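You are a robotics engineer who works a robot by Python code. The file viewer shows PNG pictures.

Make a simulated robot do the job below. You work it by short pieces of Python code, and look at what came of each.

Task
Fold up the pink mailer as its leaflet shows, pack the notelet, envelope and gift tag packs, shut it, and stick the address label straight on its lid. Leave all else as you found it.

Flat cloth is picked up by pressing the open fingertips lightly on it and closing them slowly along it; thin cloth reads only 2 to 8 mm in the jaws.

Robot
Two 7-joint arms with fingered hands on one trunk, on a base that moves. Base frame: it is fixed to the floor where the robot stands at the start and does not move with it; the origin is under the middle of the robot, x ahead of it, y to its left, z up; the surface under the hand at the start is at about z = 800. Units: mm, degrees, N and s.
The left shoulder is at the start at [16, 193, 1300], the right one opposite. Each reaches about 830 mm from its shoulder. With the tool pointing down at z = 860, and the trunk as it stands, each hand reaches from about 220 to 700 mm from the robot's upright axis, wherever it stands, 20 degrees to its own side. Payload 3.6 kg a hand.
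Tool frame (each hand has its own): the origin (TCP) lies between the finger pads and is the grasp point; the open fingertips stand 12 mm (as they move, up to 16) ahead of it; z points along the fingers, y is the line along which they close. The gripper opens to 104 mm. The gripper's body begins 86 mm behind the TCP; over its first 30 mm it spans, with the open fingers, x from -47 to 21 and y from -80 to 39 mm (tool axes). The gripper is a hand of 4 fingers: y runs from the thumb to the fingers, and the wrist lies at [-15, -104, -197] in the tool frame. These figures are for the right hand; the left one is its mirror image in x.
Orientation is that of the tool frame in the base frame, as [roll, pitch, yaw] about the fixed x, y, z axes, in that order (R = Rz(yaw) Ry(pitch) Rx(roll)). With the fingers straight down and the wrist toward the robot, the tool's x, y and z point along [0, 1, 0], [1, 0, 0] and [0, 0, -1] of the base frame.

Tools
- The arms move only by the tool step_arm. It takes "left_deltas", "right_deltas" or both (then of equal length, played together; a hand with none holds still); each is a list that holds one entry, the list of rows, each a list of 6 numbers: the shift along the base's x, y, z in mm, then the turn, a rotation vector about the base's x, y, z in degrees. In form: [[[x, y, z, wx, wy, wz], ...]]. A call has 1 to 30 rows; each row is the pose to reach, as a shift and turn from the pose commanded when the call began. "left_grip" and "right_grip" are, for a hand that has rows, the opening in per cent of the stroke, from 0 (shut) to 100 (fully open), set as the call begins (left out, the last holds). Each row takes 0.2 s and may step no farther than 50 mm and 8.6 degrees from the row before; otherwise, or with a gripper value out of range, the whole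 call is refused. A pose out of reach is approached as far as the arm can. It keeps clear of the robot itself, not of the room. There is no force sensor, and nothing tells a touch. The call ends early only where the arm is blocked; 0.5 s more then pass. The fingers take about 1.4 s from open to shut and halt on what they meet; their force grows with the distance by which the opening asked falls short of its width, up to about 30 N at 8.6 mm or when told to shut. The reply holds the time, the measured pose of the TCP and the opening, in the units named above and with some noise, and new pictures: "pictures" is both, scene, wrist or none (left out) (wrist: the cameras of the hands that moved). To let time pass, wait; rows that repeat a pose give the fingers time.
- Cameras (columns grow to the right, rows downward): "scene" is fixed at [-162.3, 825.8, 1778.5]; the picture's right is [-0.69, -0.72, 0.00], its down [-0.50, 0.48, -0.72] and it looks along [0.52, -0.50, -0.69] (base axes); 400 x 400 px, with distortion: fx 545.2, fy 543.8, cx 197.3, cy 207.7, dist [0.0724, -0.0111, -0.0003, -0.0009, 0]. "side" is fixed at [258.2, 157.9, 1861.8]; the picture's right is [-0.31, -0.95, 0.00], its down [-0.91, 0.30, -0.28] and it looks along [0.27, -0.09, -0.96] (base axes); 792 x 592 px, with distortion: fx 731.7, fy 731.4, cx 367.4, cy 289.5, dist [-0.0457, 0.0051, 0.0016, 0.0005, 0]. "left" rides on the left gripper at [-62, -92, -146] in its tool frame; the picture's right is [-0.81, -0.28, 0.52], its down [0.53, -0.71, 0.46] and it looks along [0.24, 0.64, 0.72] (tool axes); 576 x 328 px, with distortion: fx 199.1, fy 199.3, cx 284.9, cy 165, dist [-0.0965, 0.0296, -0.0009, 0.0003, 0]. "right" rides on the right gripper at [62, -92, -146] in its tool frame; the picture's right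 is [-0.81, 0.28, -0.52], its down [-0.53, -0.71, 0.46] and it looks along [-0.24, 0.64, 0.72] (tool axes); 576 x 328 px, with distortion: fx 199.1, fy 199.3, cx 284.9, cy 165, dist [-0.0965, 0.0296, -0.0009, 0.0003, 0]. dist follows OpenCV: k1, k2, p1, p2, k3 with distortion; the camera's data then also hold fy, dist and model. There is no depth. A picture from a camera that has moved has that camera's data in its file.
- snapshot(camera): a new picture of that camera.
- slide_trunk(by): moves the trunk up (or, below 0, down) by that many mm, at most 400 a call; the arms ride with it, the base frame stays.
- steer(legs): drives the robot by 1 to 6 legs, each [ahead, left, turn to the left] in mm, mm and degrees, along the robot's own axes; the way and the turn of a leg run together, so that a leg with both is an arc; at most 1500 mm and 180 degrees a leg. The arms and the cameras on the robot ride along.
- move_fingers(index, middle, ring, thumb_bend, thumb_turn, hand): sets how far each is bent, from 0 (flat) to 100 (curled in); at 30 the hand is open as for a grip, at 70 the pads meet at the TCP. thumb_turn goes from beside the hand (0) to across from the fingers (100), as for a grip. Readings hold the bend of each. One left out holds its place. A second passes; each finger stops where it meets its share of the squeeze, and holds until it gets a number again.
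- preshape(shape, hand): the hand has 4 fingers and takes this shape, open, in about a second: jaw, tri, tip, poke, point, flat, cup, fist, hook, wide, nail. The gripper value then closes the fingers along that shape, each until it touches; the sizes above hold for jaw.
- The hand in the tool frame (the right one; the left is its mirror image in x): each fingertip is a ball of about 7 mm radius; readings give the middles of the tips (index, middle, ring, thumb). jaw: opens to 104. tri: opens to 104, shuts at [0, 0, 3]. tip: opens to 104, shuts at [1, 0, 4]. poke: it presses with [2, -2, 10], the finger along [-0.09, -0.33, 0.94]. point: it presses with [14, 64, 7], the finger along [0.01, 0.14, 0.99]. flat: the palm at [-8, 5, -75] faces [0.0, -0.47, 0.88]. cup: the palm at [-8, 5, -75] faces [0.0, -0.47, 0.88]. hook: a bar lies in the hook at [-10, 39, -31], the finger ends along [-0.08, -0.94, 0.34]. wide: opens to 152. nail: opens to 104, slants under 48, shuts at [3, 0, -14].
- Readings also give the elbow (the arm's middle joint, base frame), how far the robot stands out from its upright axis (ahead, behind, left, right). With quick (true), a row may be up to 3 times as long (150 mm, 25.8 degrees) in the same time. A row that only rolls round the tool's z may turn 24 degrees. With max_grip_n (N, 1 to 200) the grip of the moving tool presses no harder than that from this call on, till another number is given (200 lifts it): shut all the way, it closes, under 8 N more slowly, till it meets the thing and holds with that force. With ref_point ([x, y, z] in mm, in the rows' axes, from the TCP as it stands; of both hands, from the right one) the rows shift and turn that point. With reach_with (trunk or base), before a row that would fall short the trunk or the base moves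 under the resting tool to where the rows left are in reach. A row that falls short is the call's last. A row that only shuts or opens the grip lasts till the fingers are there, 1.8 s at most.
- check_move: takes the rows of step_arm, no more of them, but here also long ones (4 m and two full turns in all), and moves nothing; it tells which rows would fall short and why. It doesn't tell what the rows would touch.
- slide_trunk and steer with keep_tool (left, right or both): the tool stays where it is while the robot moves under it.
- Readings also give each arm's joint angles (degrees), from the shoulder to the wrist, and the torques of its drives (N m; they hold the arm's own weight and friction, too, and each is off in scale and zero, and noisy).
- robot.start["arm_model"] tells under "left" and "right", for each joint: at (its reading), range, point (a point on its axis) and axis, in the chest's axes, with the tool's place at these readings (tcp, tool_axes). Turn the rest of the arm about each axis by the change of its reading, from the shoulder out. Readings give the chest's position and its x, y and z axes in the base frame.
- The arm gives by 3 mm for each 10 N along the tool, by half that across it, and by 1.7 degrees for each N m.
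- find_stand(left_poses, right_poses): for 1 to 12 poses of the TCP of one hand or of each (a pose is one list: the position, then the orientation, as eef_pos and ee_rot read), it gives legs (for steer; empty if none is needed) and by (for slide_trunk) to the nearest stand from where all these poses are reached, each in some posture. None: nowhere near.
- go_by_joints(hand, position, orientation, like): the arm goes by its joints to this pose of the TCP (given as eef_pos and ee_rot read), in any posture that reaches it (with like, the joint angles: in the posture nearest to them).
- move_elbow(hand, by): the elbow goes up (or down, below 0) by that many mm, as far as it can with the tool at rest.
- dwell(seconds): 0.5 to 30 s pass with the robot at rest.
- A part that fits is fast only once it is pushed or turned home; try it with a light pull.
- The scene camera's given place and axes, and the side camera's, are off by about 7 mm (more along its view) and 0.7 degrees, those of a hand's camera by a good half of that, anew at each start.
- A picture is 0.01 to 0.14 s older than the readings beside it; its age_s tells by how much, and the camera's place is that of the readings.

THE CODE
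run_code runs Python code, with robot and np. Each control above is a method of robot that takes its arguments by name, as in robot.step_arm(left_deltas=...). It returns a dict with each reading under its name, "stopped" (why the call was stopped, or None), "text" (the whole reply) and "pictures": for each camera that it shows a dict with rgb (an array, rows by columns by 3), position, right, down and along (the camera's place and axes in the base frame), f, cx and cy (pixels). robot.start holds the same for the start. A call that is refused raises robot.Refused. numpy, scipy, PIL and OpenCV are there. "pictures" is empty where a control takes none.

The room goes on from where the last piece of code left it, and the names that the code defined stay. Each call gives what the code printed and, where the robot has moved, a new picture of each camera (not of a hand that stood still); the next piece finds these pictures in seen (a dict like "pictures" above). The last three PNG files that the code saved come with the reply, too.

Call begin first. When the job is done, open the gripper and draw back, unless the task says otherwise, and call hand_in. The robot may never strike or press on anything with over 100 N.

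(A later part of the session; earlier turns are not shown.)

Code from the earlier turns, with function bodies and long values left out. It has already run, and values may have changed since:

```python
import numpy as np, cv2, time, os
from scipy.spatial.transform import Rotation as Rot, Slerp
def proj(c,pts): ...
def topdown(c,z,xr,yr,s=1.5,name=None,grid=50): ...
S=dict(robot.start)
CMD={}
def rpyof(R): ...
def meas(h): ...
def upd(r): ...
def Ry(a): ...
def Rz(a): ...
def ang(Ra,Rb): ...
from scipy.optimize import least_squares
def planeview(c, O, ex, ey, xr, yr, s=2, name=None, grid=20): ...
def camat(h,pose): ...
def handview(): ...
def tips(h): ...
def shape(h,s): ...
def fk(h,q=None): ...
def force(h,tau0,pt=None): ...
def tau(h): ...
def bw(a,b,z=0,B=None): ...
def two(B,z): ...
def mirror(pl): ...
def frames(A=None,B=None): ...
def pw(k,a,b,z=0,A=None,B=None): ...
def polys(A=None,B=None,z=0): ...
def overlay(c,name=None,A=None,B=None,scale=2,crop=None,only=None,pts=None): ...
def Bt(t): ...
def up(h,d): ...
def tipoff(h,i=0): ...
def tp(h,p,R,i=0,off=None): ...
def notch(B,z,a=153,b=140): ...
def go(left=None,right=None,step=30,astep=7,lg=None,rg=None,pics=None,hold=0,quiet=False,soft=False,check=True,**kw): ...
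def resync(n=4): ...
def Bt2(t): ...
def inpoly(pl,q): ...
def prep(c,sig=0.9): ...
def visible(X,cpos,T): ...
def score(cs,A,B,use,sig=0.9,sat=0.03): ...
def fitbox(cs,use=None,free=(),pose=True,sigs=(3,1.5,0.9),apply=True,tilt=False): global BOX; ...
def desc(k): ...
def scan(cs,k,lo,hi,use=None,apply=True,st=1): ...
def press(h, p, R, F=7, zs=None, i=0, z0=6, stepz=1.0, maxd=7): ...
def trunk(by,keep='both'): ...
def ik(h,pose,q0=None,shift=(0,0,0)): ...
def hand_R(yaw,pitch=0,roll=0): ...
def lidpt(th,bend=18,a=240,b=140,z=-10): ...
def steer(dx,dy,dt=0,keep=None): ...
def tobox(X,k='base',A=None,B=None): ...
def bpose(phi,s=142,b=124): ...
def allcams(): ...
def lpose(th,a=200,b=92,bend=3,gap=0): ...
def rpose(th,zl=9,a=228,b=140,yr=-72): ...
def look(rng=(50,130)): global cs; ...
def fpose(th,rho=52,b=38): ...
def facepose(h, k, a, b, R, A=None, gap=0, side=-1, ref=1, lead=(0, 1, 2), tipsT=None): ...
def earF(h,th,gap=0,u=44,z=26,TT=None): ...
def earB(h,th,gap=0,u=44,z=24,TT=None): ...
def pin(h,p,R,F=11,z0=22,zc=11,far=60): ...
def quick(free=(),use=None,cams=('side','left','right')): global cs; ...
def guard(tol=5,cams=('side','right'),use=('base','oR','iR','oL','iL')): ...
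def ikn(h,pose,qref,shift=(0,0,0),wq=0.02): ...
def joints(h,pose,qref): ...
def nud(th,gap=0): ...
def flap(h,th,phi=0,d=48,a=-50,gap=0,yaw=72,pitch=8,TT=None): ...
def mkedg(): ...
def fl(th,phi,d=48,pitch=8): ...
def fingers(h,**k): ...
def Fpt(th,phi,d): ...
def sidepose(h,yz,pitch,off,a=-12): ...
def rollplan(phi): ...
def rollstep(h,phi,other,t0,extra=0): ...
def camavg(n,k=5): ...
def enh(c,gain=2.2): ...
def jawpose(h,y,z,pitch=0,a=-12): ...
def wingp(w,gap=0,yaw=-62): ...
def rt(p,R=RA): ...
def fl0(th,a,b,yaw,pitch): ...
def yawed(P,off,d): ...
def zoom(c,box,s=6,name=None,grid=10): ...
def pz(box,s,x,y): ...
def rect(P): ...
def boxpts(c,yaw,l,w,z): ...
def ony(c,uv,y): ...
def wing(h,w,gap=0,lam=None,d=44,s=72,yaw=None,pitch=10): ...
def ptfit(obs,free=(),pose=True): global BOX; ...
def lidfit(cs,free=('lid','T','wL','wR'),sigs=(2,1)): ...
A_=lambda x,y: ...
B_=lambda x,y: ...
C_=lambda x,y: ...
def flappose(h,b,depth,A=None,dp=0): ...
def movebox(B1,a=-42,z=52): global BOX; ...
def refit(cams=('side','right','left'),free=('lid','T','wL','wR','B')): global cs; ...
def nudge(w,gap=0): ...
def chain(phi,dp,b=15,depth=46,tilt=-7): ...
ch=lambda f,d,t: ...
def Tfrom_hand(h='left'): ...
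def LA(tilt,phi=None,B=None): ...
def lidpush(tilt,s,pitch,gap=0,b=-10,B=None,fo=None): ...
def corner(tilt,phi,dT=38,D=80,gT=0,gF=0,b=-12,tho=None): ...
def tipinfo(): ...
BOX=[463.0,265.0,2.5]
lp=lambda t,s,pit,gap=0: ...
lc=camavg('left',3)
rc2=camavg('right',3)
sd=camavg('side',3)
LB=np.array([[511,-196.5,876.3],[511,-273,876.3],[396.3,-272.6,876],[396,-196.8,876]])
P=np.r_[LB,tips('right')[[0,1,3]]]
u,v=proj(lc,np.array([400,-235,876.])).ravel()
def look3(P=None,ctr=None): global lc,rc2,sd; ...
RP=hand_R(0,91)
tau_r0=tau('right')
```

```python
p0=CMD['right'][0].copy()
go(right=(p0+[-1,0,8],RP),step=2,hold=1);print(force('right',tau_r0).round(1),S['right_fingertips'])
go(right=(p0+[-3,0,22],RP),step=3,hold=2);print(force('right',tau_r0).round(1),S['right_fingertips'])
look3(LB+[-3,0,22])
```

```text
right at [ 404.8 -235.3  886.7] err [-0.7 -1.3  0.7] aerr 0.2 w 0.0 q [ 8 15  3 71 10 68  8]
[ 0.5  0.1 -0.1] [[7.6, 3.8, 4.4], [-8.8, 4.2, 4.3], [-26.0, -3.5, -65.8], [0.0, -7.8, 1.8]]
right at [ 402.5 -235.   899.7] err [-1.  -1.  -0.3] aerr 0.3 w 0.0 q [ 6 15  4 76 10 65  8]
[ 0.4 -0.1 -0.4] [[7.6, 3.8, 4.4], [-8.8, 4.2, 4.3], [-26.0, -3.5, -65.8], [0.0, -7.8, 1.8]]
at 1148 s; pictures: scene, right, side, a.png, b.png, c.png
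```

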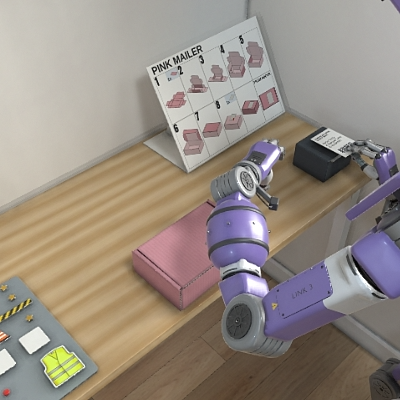

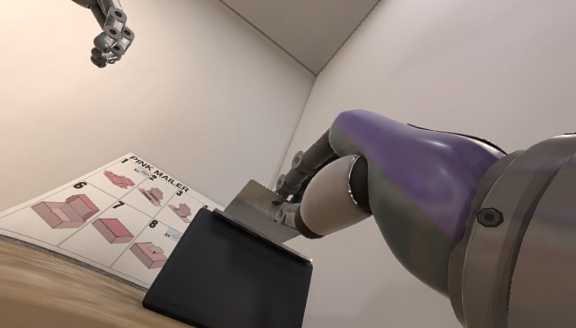

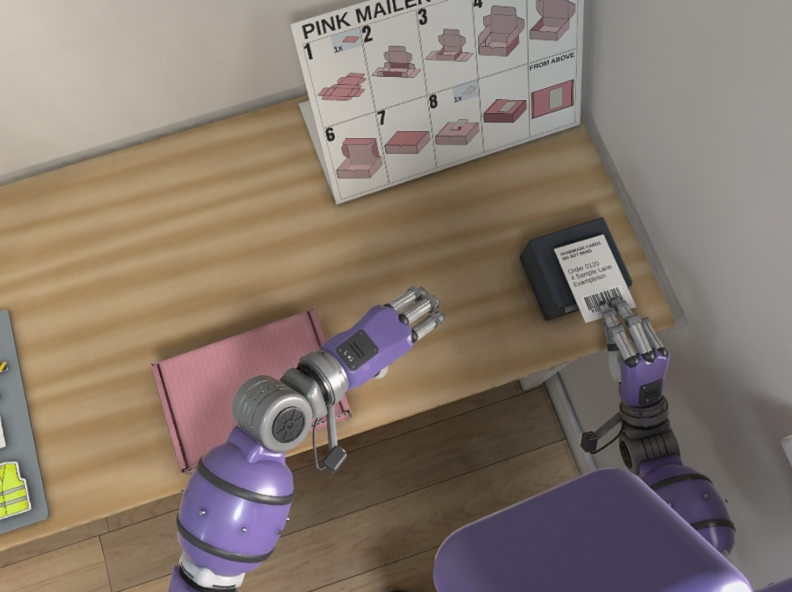

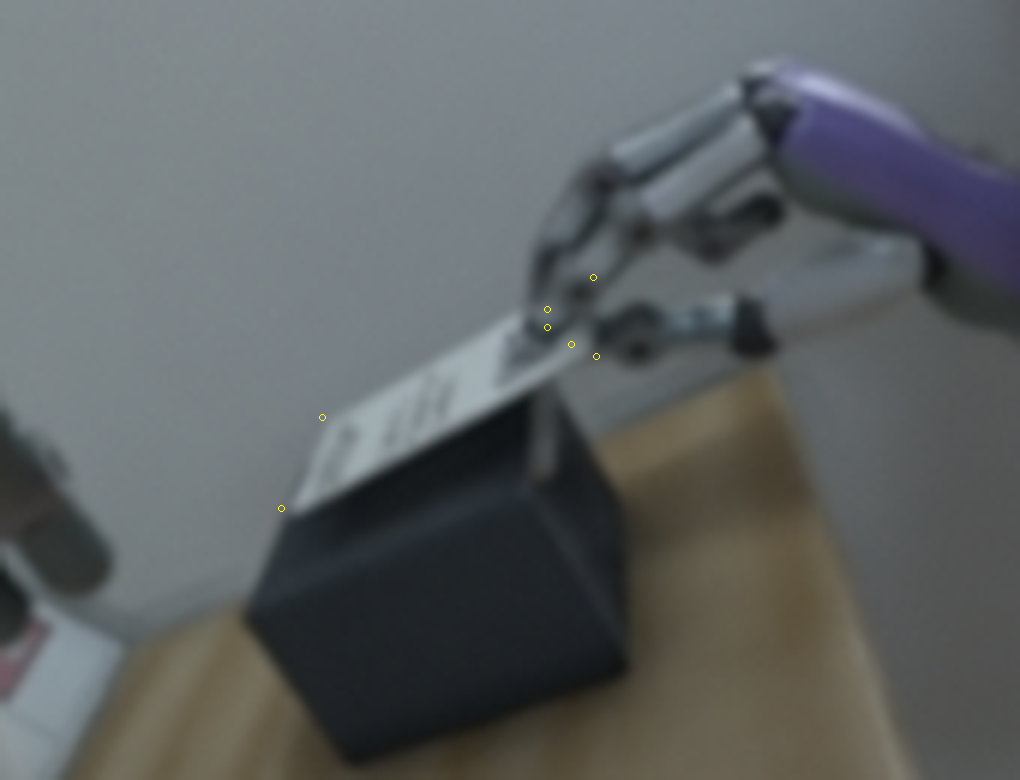

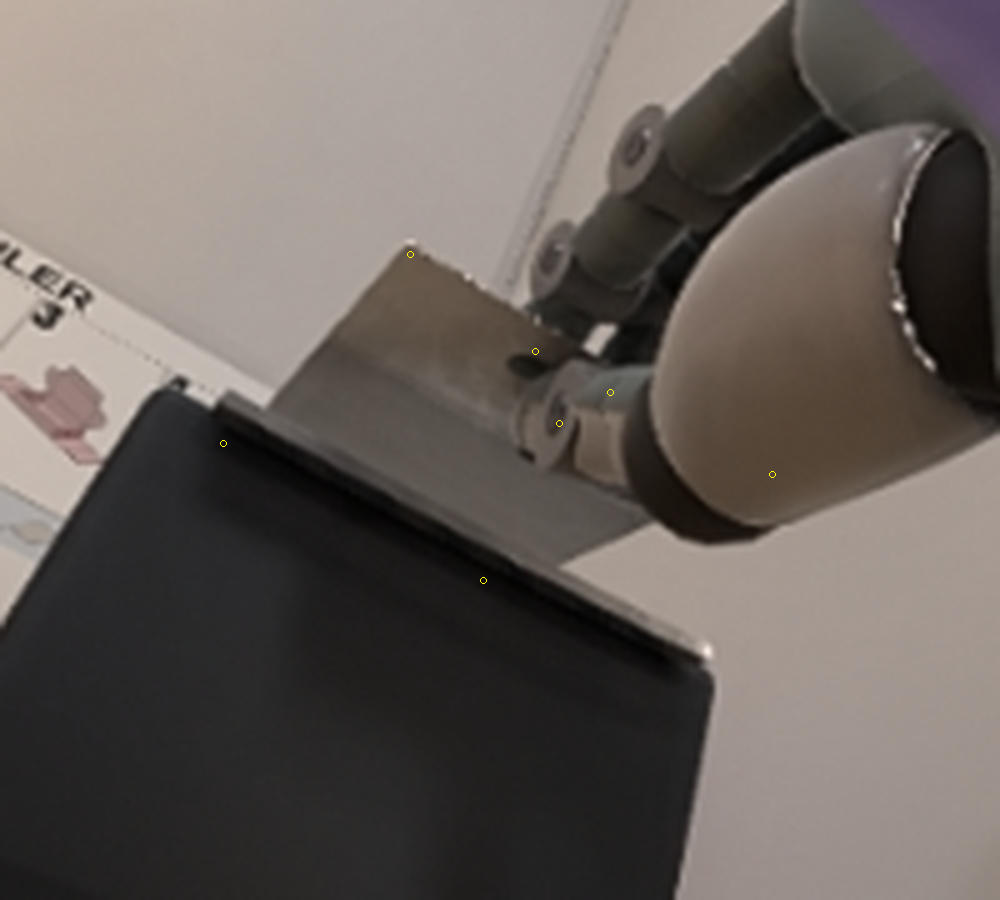

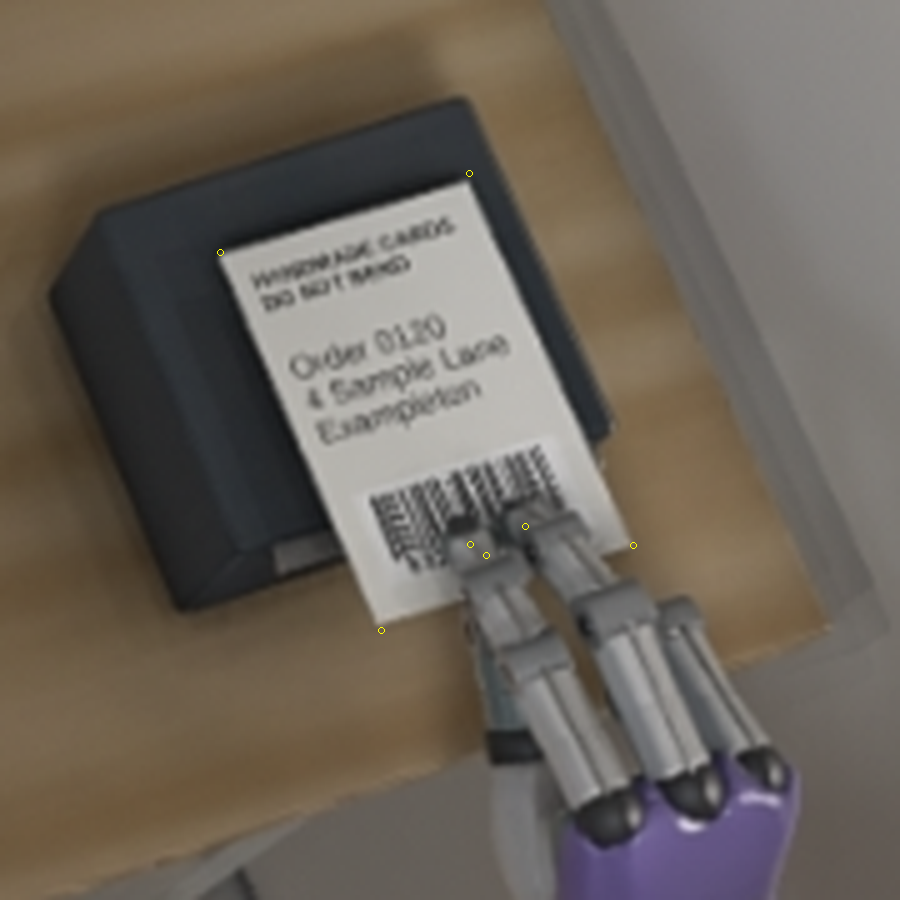

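```python
go(right=[((395,-232,930),RP),((385,-200,965),hand_R(0,86))],left=[((430,80,1000),hand_R(-65,30)),((400,200,1020),hand_R(-55,25))],step=15,astep=4,hold=1)
steer(0,334)
print(meas('right')[0],meas('left')[0],S['right_fingertips'],S['right_elbow'])
```

```text
left at [ 400.8  201.1 1017.7] err [ 0.8  1.1 -2.3] aerr 0.2 w 60.6 q [ 37  58 -20 125  80 -46 -18]
right at [ 384.1 -201.7  964.7] err [-0.9 -1.7 -0.3] aerr 0.2 w 0.0 q [ -6  13   6 104  12  45   3]
base [-38.7, 398.8, 0.5] None
[384.8 134.4 965.5] [ 397.9  534.5 1019.6] [[9.3, 3.7, 3.8], [-8.8, 4.2, 4.3], [-26.0, -3.5, -65.8], [-0.7, -7.3, 3.2]] [-93.9, 133.3, 954.8]
at 1155 s; pictures: scene, right, left, side
```

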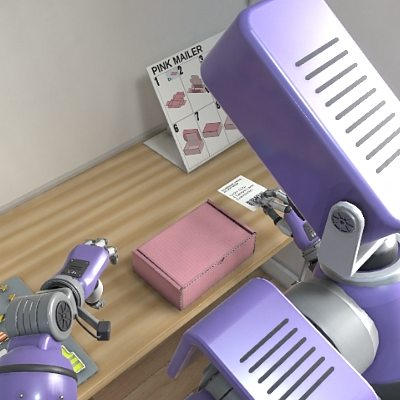

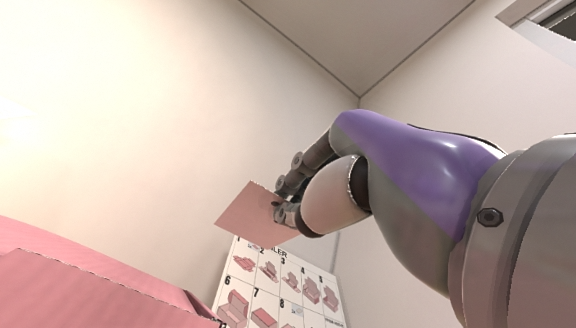

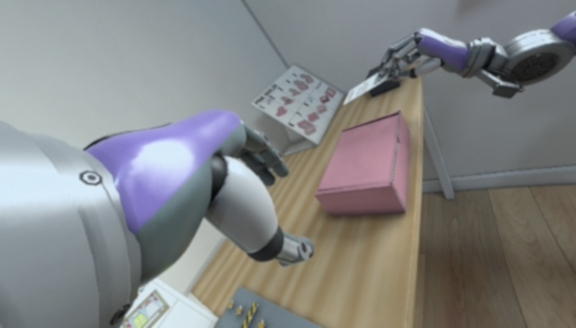

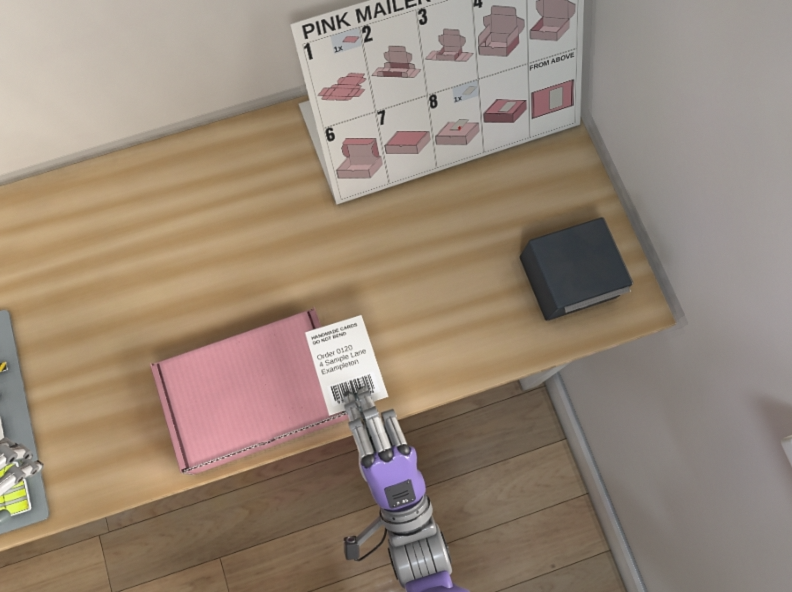

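```python
resync(2)
sd=camavg('side',5);rc2=camavg('right',5);sc=camavg('scene',5)
zoom(sd,(290,300,410,430),8,'a.png')
zoom(rc2,(200,170,320,260),8,'b.png')
zoom(sc,(205,165,295,225),10,'c.png');
print(CMD['right'][0],S['right_fingertips'])
```

```text
[384.8 134.4 965.5] [[9.3, 3.7, 3.8], [-8.8, 4.2, 4.3], [-26.0, -3.5, -65.8], [-0.7, -7.3, 3.2]]
at 1156 s; pictures: scene, side, a.png, b.png, c.png
```

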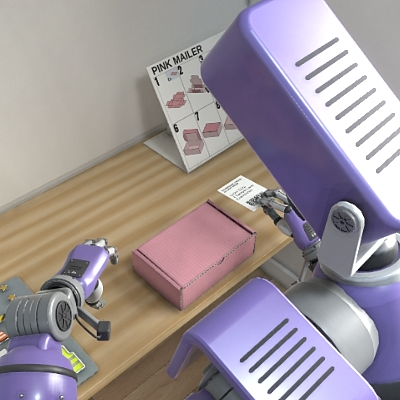

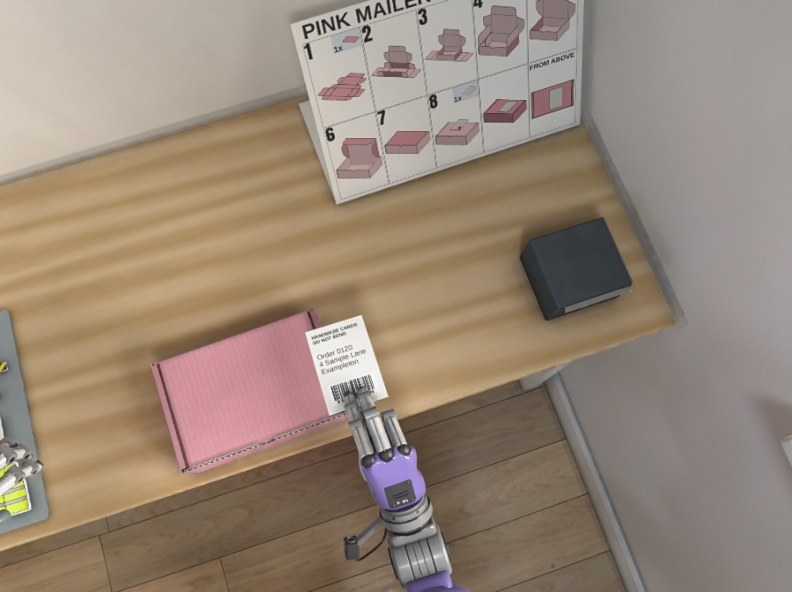

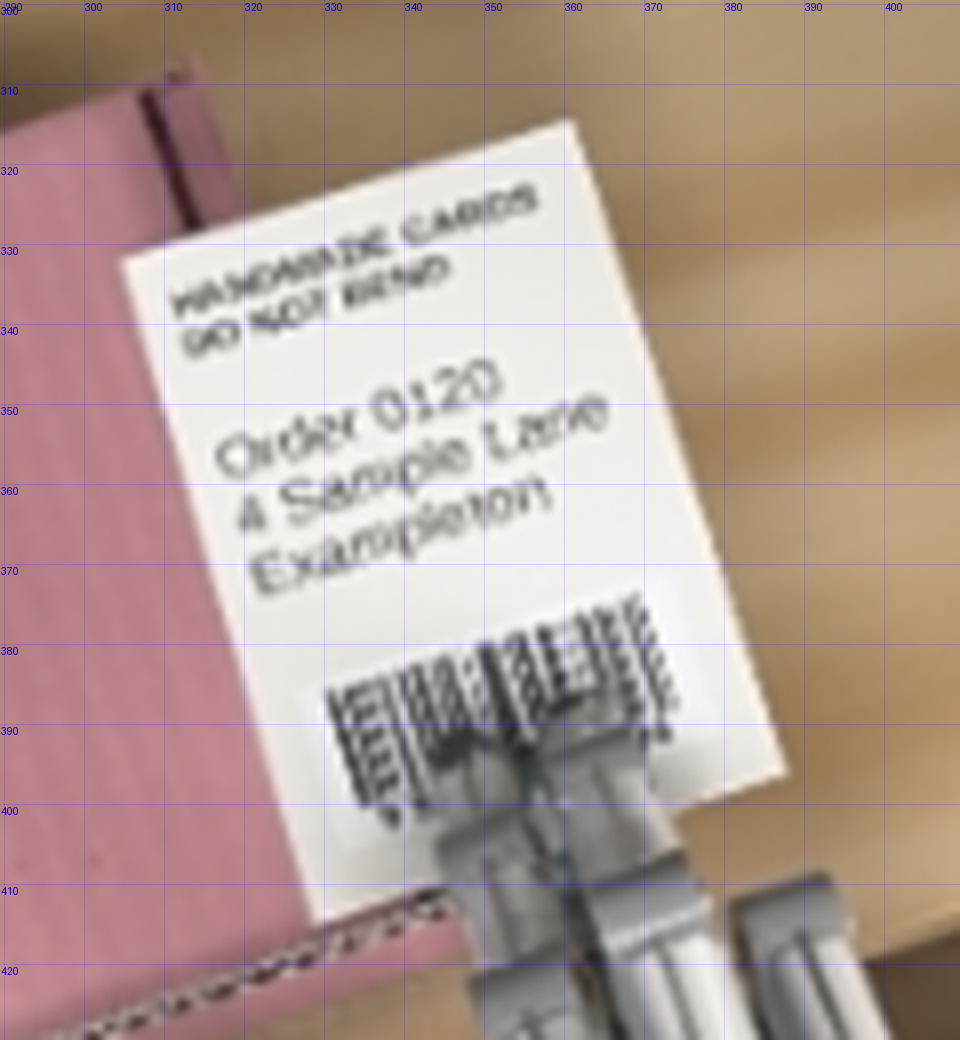

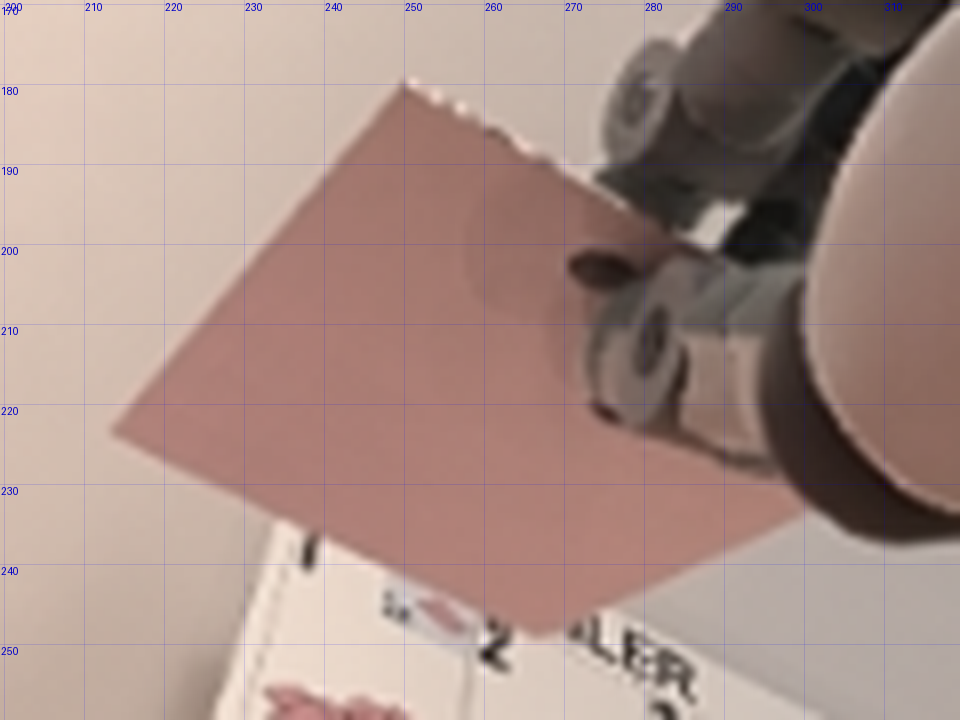

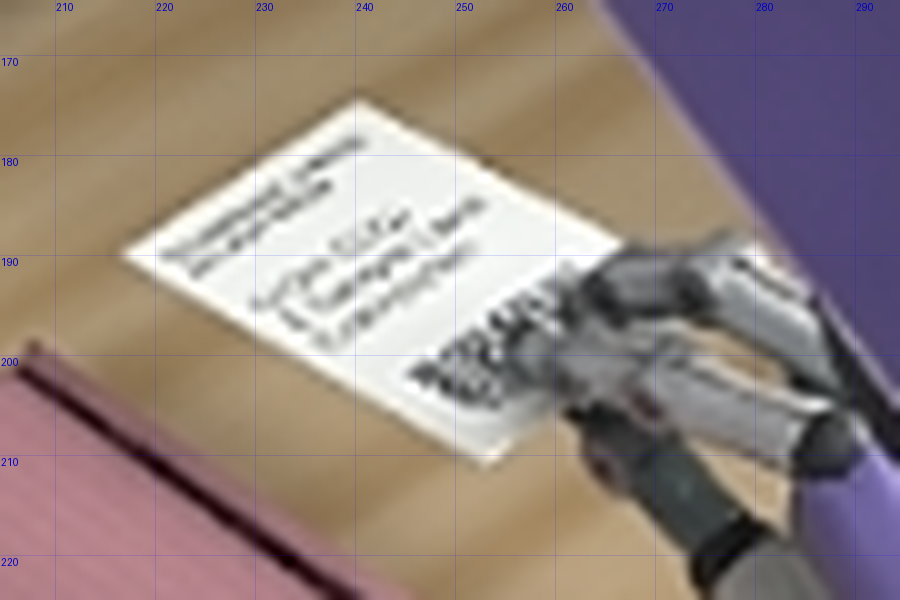

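```python
LC=np.array([[57.3,38.1,0],[57.3,-38.1,0],[-57.3,-38.1,0],[-57.3,38.1,0]]) # fl fr nr nl
def fitlabel(obs,x0):
    def f(x):
        R=Rot.from_rotvec(np.radians(x[3:6])).as_matrix();X=LC@R.T+x[:3]
        return np.concatenate([(proj(c,X[i]).ravel()-np.array(uv))*np.linalg.norm(X[i]-c['position'])/c['f'] for c,i,uv in obs])
    o=least_squares(f,np.array(x0,float));R=Rot.from_rotvec(np.radians(o.x[3:6])).as_matrix()
    print('label',o.x[:3].round(1),'rpy',Rot.from_matrix(R).as_euler('xyz',degrees=True).round(1),'res',o.fun.round(1));return o.x[:3],R
obs=[(sd,0,(304.5,331.7)),(sd,1,(361.0,314.2)),(sd,2,(388.3,396.3)),(sd,3,(328.7,415.3)),(rc2,3,(250.0,179.3)),(rc2,0,(213.0,223.3)),(rc2,1,(266.6,249.5)),(sc,0,(216.3,189.9)),(sc,1,(240.3,174.2)),(sc,3,(253.2,211.2))]
Lp,LR=fitlabel(obs,[430,134,960,0,5,0])
ph,Rh=CMD['right'];Lt=(Rh.T@(Lp-ph),Rh.T@LR);print(Lt[0].round(1),Lt[1].round(3))
zoom(sd,(140,350,220,485),7,'a.png');zoom(sd,(290,295,370,430),7,'b.png')
overlay(sd,'c.png',scale=4,crop=(130,290,380,490),only=['lid']);
```

```text
label [432.4 133.2 957.1] rpy [-1.5  7.6 -1. ] res [ 0.3  0.   0.3 -0.1 -0.1  0.1  0.4 -0.1 -0.2  0.3 -0.2 -0.  -0.2 -0.7
  0.4 -0.2 -0.1  0.7 -0.3 -0.4]
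[-1.4 -5.3 48. ] [[-0.023  1.     0.022]
 [-0.066 -0.023  0.998]
 [ 0.998  0.021  0.067]]
at 1156 s; pictures: a.png, b.png, c.png
```

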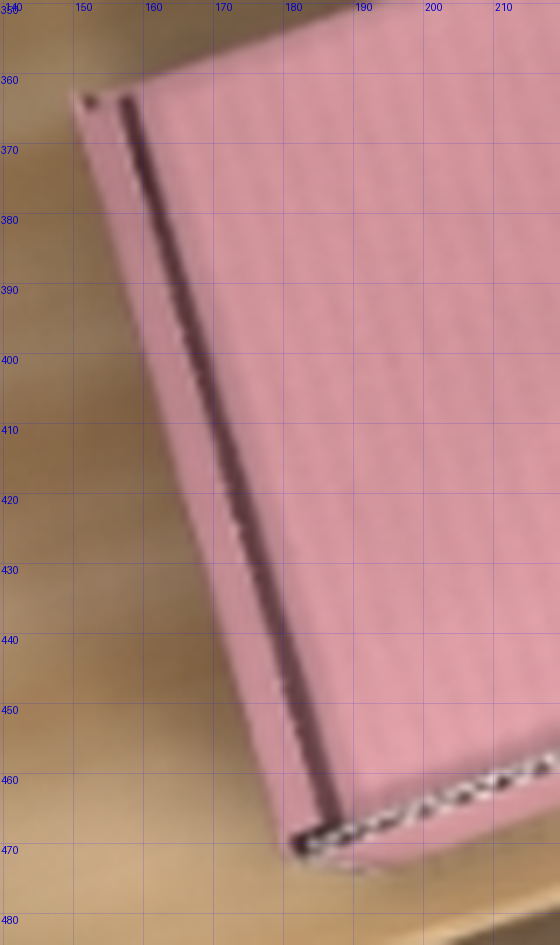

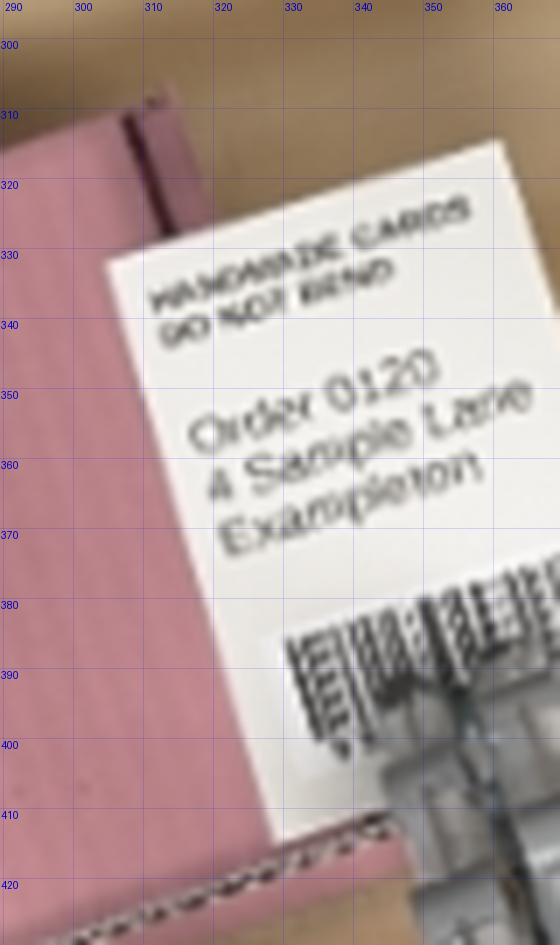

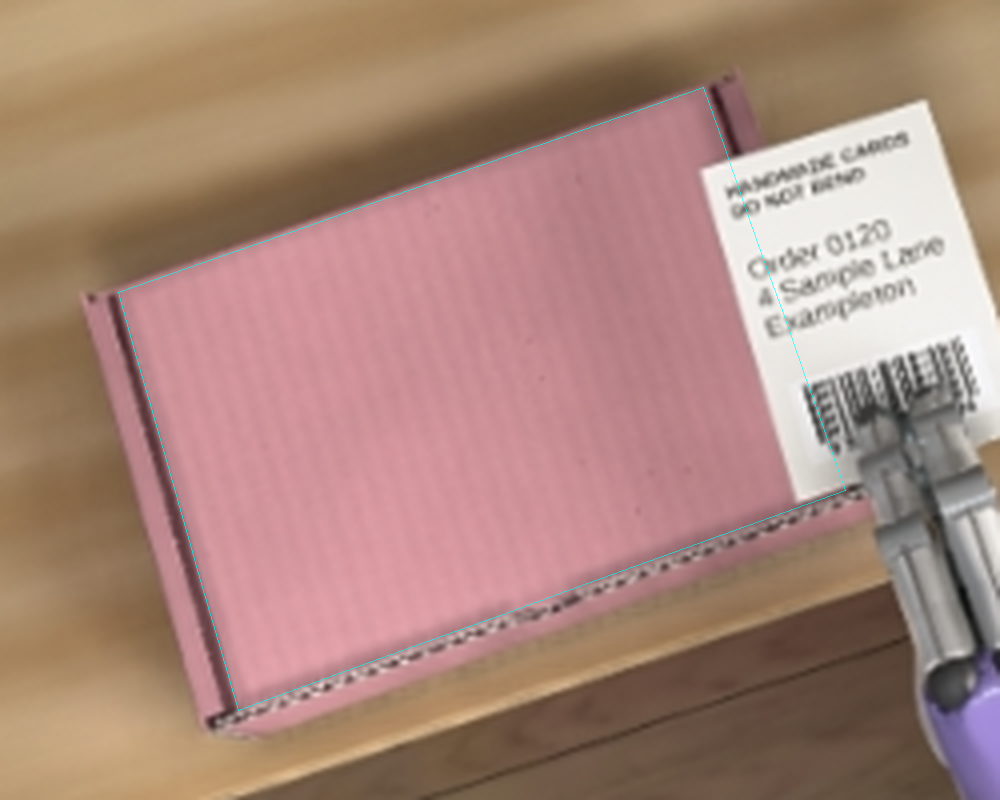

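```python
shape('left','poke');upd(robot.dwell(seconds=1.5));print(S['left_fingertips'],S['left_bend'])
RL=hand_R(-62,22);offL=tipoff('left',0)
pP=bw(49,-16,71);print(pP)
go(left=[((450,420,1000),RL),tp('left',pP+[0,0,7+40],RL,off=offL)],hold=1)
go(left=tp('left',pP+[0,0,7+8],RL,off=offL),hold=2,step=10)
tl0=tau('left')
for d in [5,3,2,1,0,-1,-2,-3,-4]:
    go(left=tp('left',pP+[0,0,7+d],RL,off=offL),hold=1,quiet=True,check=False);f=force('left',tl0)
    print(d,tips('left')[0].round(1),f.round(1),S['left_fingertips'][0])
    if f[2]>3: break
go(left=tp('left',pP+[0,0,7+35],RL,off=offL),hold=1,step=10)
```

```text
[[-2.3, -0.3, 3.1], [7.8, -3.2, -47.0], [25.7, -6.5, -55.5], [-6.1, -3.1, -40.9]] [71.0, 93.0, 95.0, 100.0, 100.0]
[507.19229482 251.90796372 874.3       ]
left at [510.8 254.3 922.5] err [ 2.   0.5 -1.8] aerr 0.2 w 0.0 q [ 63   6 -50  77  54 -46 -21]
left at [509.6 254.2 890.7] err [ 0.8  0.4 -1.6] aerr 0.2 w 0.0 q [ 62   6 -50  73  56 -42 -26]
5 [508.3 252.5 884. ] [ 0.1  0.1 -0.7] [-2.2, -0.6, 3.7]
3 [508.7 252.9 882.9] [-0.8  0.9  0.5] [-2.2, -0.6, 3.7]
2 [509.1 253.5 881.5] [ 0.8 -1.  -1.2] [-2.2, -0.6, 3.7]
1 [508.3 253.2 879.9] [ 0.1 -1.3 -1.3] [-2.2, -0.6, 3.7]
0 [507.9 254.3 879.6] [ 1.5 -2.6 -2.4] [-2.2, -0.6, 3.7]
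-1 [508.  253.2 878.2] [-0.1  0.3  0.6] [-2.2, -0.6, 3.7]
-2 [508.  252.9 879.9] [ 1.  -1.1 -0.7] [-2.2, 0.3, 2.3]
-3 [508.2 251.5 878.7] [ 0.3 -1.3  1.9] [-2.5, 1.2, 3.7]
-4 [508.  251.4 878.6] [ 0.2 -1.5  1.8] [-2.5, 1.2, 3.7]
left at [509.8 255.8 918.3] err [ 1.  2. -1.] aerr 0.2 w 0.0 q [ 63   6 -50  77  54 -45 -22]
at 1170 s; pictures: scene, left, side
```

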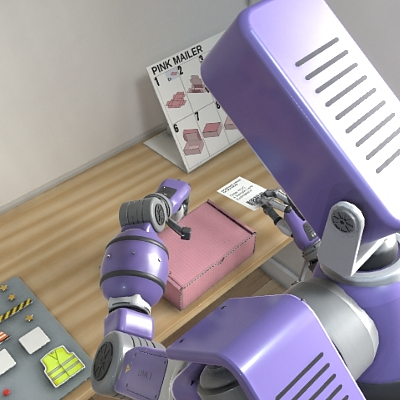

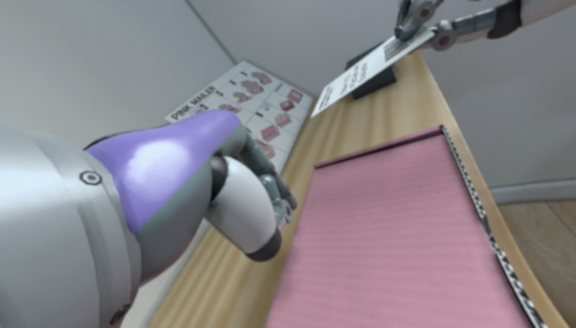

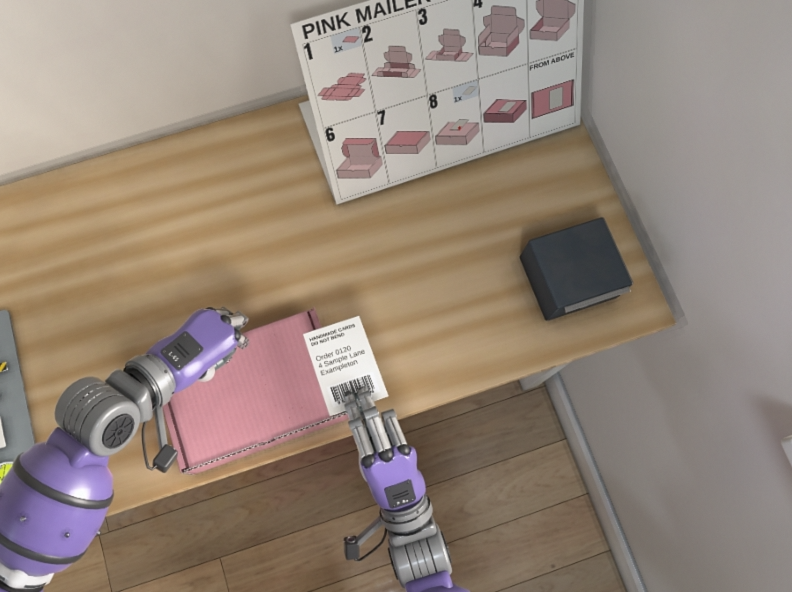

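```python
ZL=872.3
def labpose(tilt,h,da=0,db=0,dy=0):
    R=Rz(BOX[2]+dy)@Ry(tilt);far=bw(58.8+da,-18+db,0);far[2]=ZL+h
    return far-R@np.array([57.3,0,0]),R
def handfor(Lw):
    Rh=Lw[1]@Lt[1].T;return (Lw[0]-Rh@Lt[0],Rh)
def labnow():
    p,R=meas('right');return (p+R@Lt[0],R@Lt[1])
def labcorn(L): return LC@L[1].T+L[0]
go(left=tp('left',pP+[10,85,7+50],RL,off=offL),hold=1)
H=handfor(labpose(15.8,15));print(H[0],rpyof(H[1]))
go(right=[handfor(labpose(12,60,db=-50)),handfor(labpose(15.8,40)),H],step=12,astep=3,hold=3)
def lookL():
    global lc,rc2,sd,sc
    lc=camavg('left',3);rc2=camavg('right',3);sd=camavg('side',4);sc=camavg('scene',2)
    P=labcorn(labnow());T=labcorn(labpose(0,0))
    overlay(lc,'a.png',scale=3.5,crop=(240,20,540,300),only=['lid'],pts=np.r_[P,T,tips('right')[[3]]])
    overlay(rc2,'b.png',scale=5,crop=(150,130,370,310),only=['lid'],pts=np.r_[P,T])
    overlay(sd,'c.png',scale=5,crop=(170,295,370,480),only=['lid'],pts=np.r_[P,T])
lookL();print(S['right_elbow'],S['right_fingertips'])
```

```text
left at [520.  341.1 934.7] err [1.2 2.3 0.4] aerr 0.2 w 0.0 q [ 62  18 -45  84  65 -49 -28]
[416.03926405 247.38633428 918.05147349] [101.98262296  -1.55267299  92.67231617]
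right at [415.1 246.9 916.5] err [-0.9 -0.5 -1.6] aerr 0.2 w 0.0 q [  0   4  -6 100  11  37  -8]
[-73.8, 186.2, 939.5] [[7.8, 3.4, 4.2], [-10.7, 3.6, 3.4], [-26.0, -3.5, -65.8], [-0.7, -6.3, 2.2]]
at 1175 s; pictures: scene, right, left, side, a.png, b.png, c.png
```

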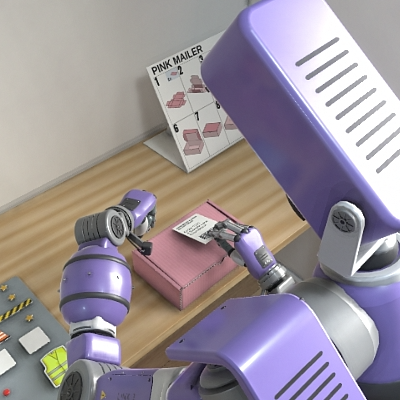

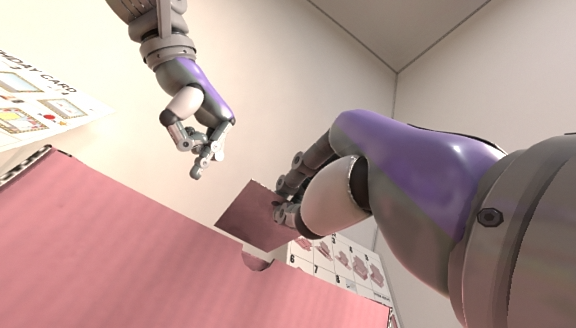

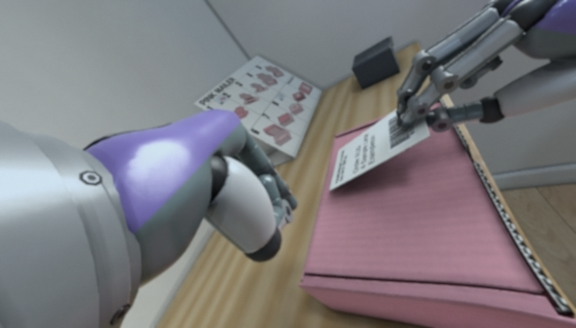

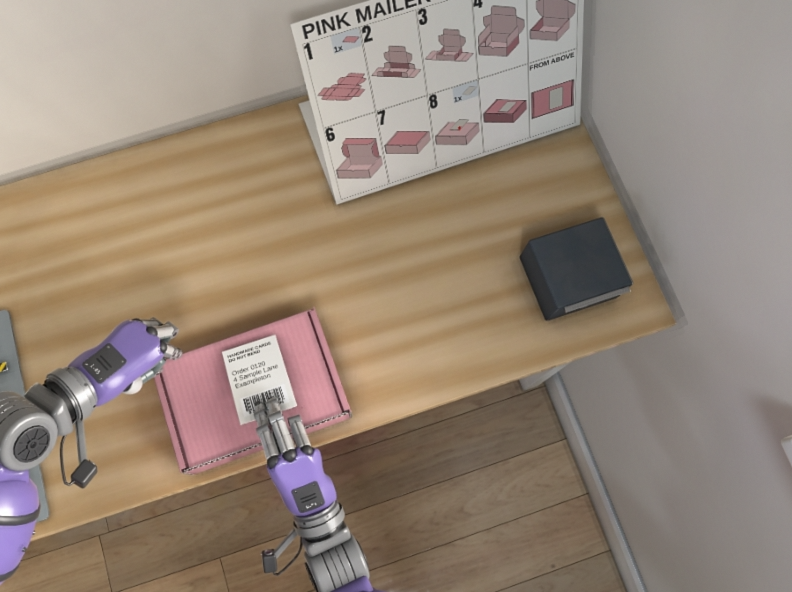

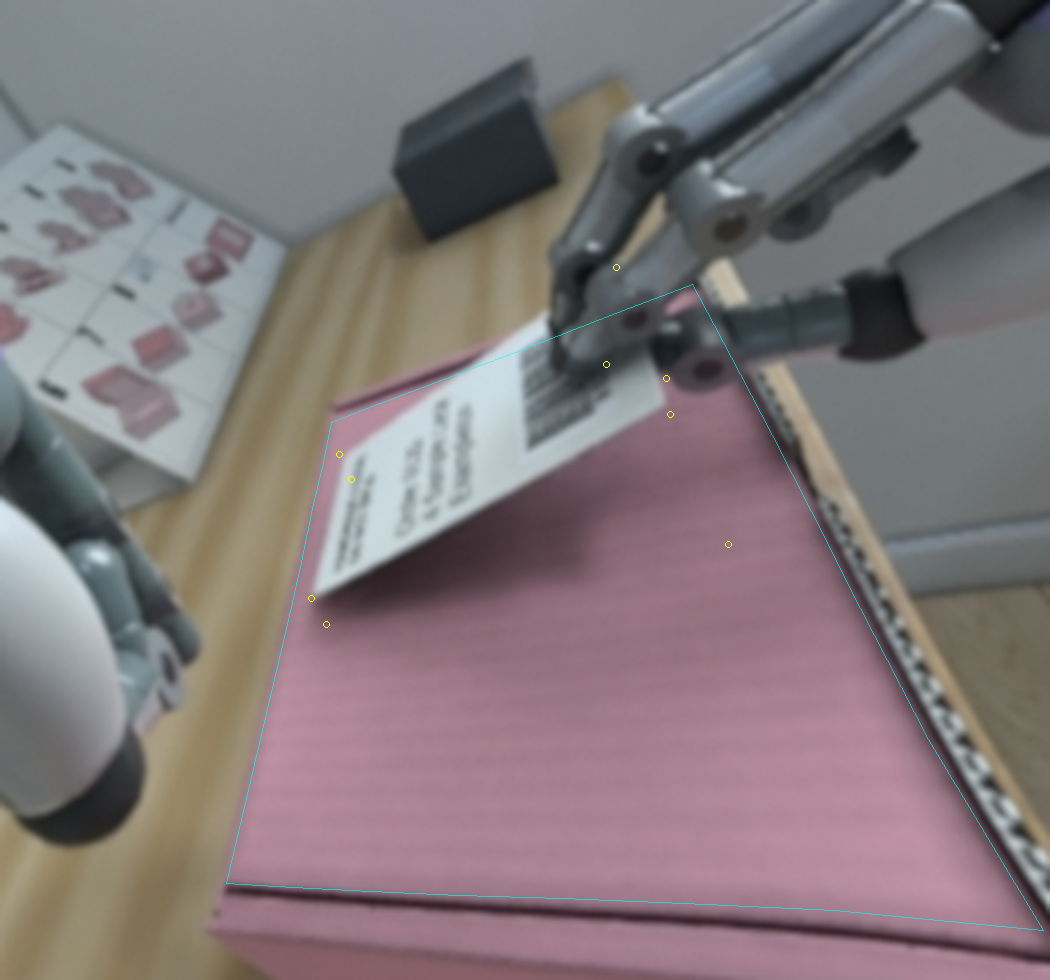

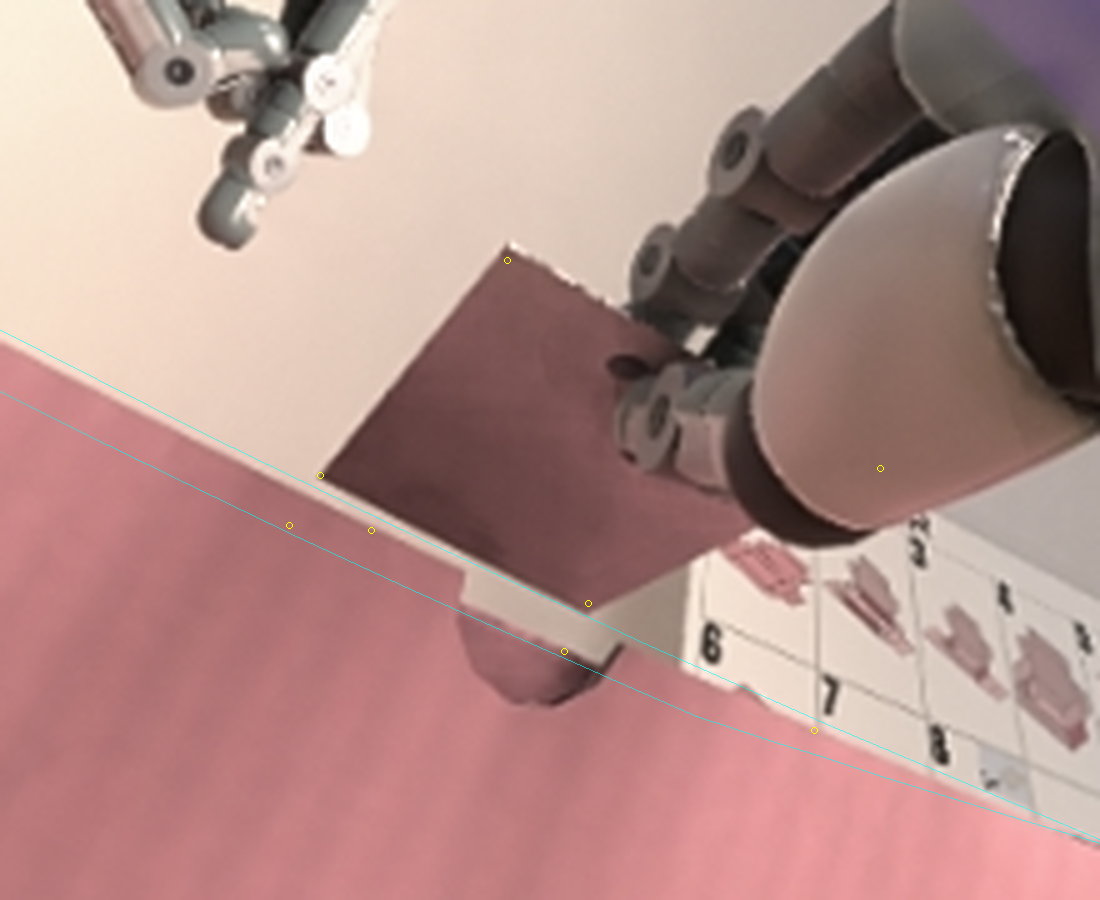

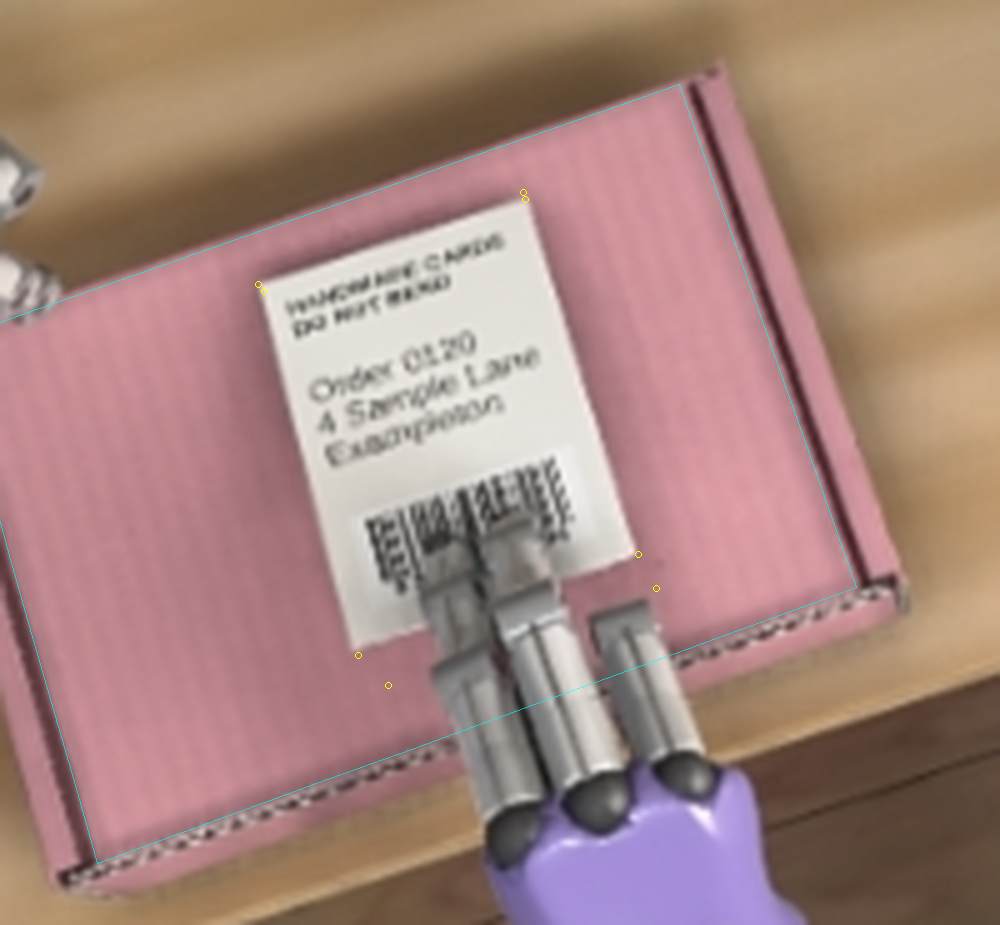

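```python
obs=[(sd,0,(221.3,351.3)),(sd,1,(275.5,333.5)),(sd,2,(296.7,405.5)),(sd,3,(240.1,425.1)),(rc2,3,(251.1,178.7)),(rc2,0,(213.9,225.3)),(rc2,1,(266.7,252.1)),(lc,0,(329.2,190.4)),(lc,1,(337.5,150.4)),(lc,3,(429.8,134.6))]
Lp,LR=fitlabel(obs,[460,248,900,0,16,0])
ms=[meas('right')]
ph,Rh=meas('right');Lt=(Rh.T@(Lp-ph),Rh.T@LR);print(Lt[0].round(1),labcorn((Lp,LR)).round(1))
# lid side gaps: darkest line in a rectified picture
def gaps(c):
    im=topdown(c,871,(395,525),(140,395),s=4).astype(float).sum(2)
    xs=np.arange(525,395,-.25);ys=np.arange(395,140,-.25);out=[]
    for yr in((365,385),(148,168)):
        m=(ys>yr[0])&(ys<yr[1]);w=im[:,m];w=np.clip(w.min(1,keepdims=True)+60-w,0,None);yy=(w*ys[m]).sum(1)/w.sum(1)
        k=np.polyfit(xs-460,yy,1);out.append((np.degrees(np.arctan(k[0])),k[1],np.std(yy-np.polyval(k,xs-460))))
    return np.round(out,2)
print(gaps(sd))
```

```text
label [460.8 247.9 901.6] rpy [ 1.2 17.8  1.3] res [ 0.4  0.4 -0.9  0.6  0.4 -0.1  0.4 -0.4  0.7 -0.1 -0.4 -0.2  0.5 -0.3
 -0.5  0.2  0.7 -0.4 -0.6  1. ]
[-1.4 -4.9 47.8] [[514.7 287.3 884.8]
 [516.  211.1 883.3]
 [406.9 208.6 918.3]
 [405.6 284.7 919.9]]
[[2.6700e+00 3.7653e+02 1.1900e+00]
 [1.4800e+00 1.5650e+02 7.0000e-02]]
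at 1175 s; pictures: none, as the robot has not moved
```

```python
def servo(h,T,tol=0.7,n=3,step=4):
    go(**{h:(T[0]+(CMD[h][0]-meas(h)[0]),T[1])},hold=2,step=step,astep=2,quiet=True)
    for i in range(n):
        e=T[0]-meas(h)[0]
        if np.abs(e).max()<tol: break
        go(**{h:(CMD[h][0]+0.7*e,T[1])},hold=2,quiet=True)
    print(h,'servo err',(meas(h)[0]-T[0]).round(1),'aerr %.1f'%ang(meas(h)[1],T[1]))
servo('right',handfor(labpose(17,5,dy=-0.1)))
print(labcorn(labnow()).round(1))
go(right=(CMD['right'][0]+[0,0,-5],CMD['right'][1]),step=1.5,hold=3)
print(labcorn(labnow()).round(1),S['right_fingertips'])
lookL()
```

```text
right servo err [ 0.1 -0.6  0.2] aerr 0.2
[[516.  287.8 877.1]
 [518.2 211.6 877.2]
 [408.7 208.4 911. ]
 [406.5 284.6 911. ]]
right at [417.5 248.7 904.8] err [ 0.2  0.9 -0.1] aerr 0.4 w 0.0 q [ 1  5 -7 96 10 40 -7]
[[516.8 290.  873.3]
 [519.2 213.8 873.3]
 [409.9 210.3 907.3]
 [407.4 286.4 907.3]] [[8.7, 3.2, 2.6], [-9.3, 4.2, 3.7], [-26.0, -3.5, -65.8], [-0.4, -7.2, 3.0]]
at 1178 s; pictures: scene, right, side, a.png, b.png, c.png
```

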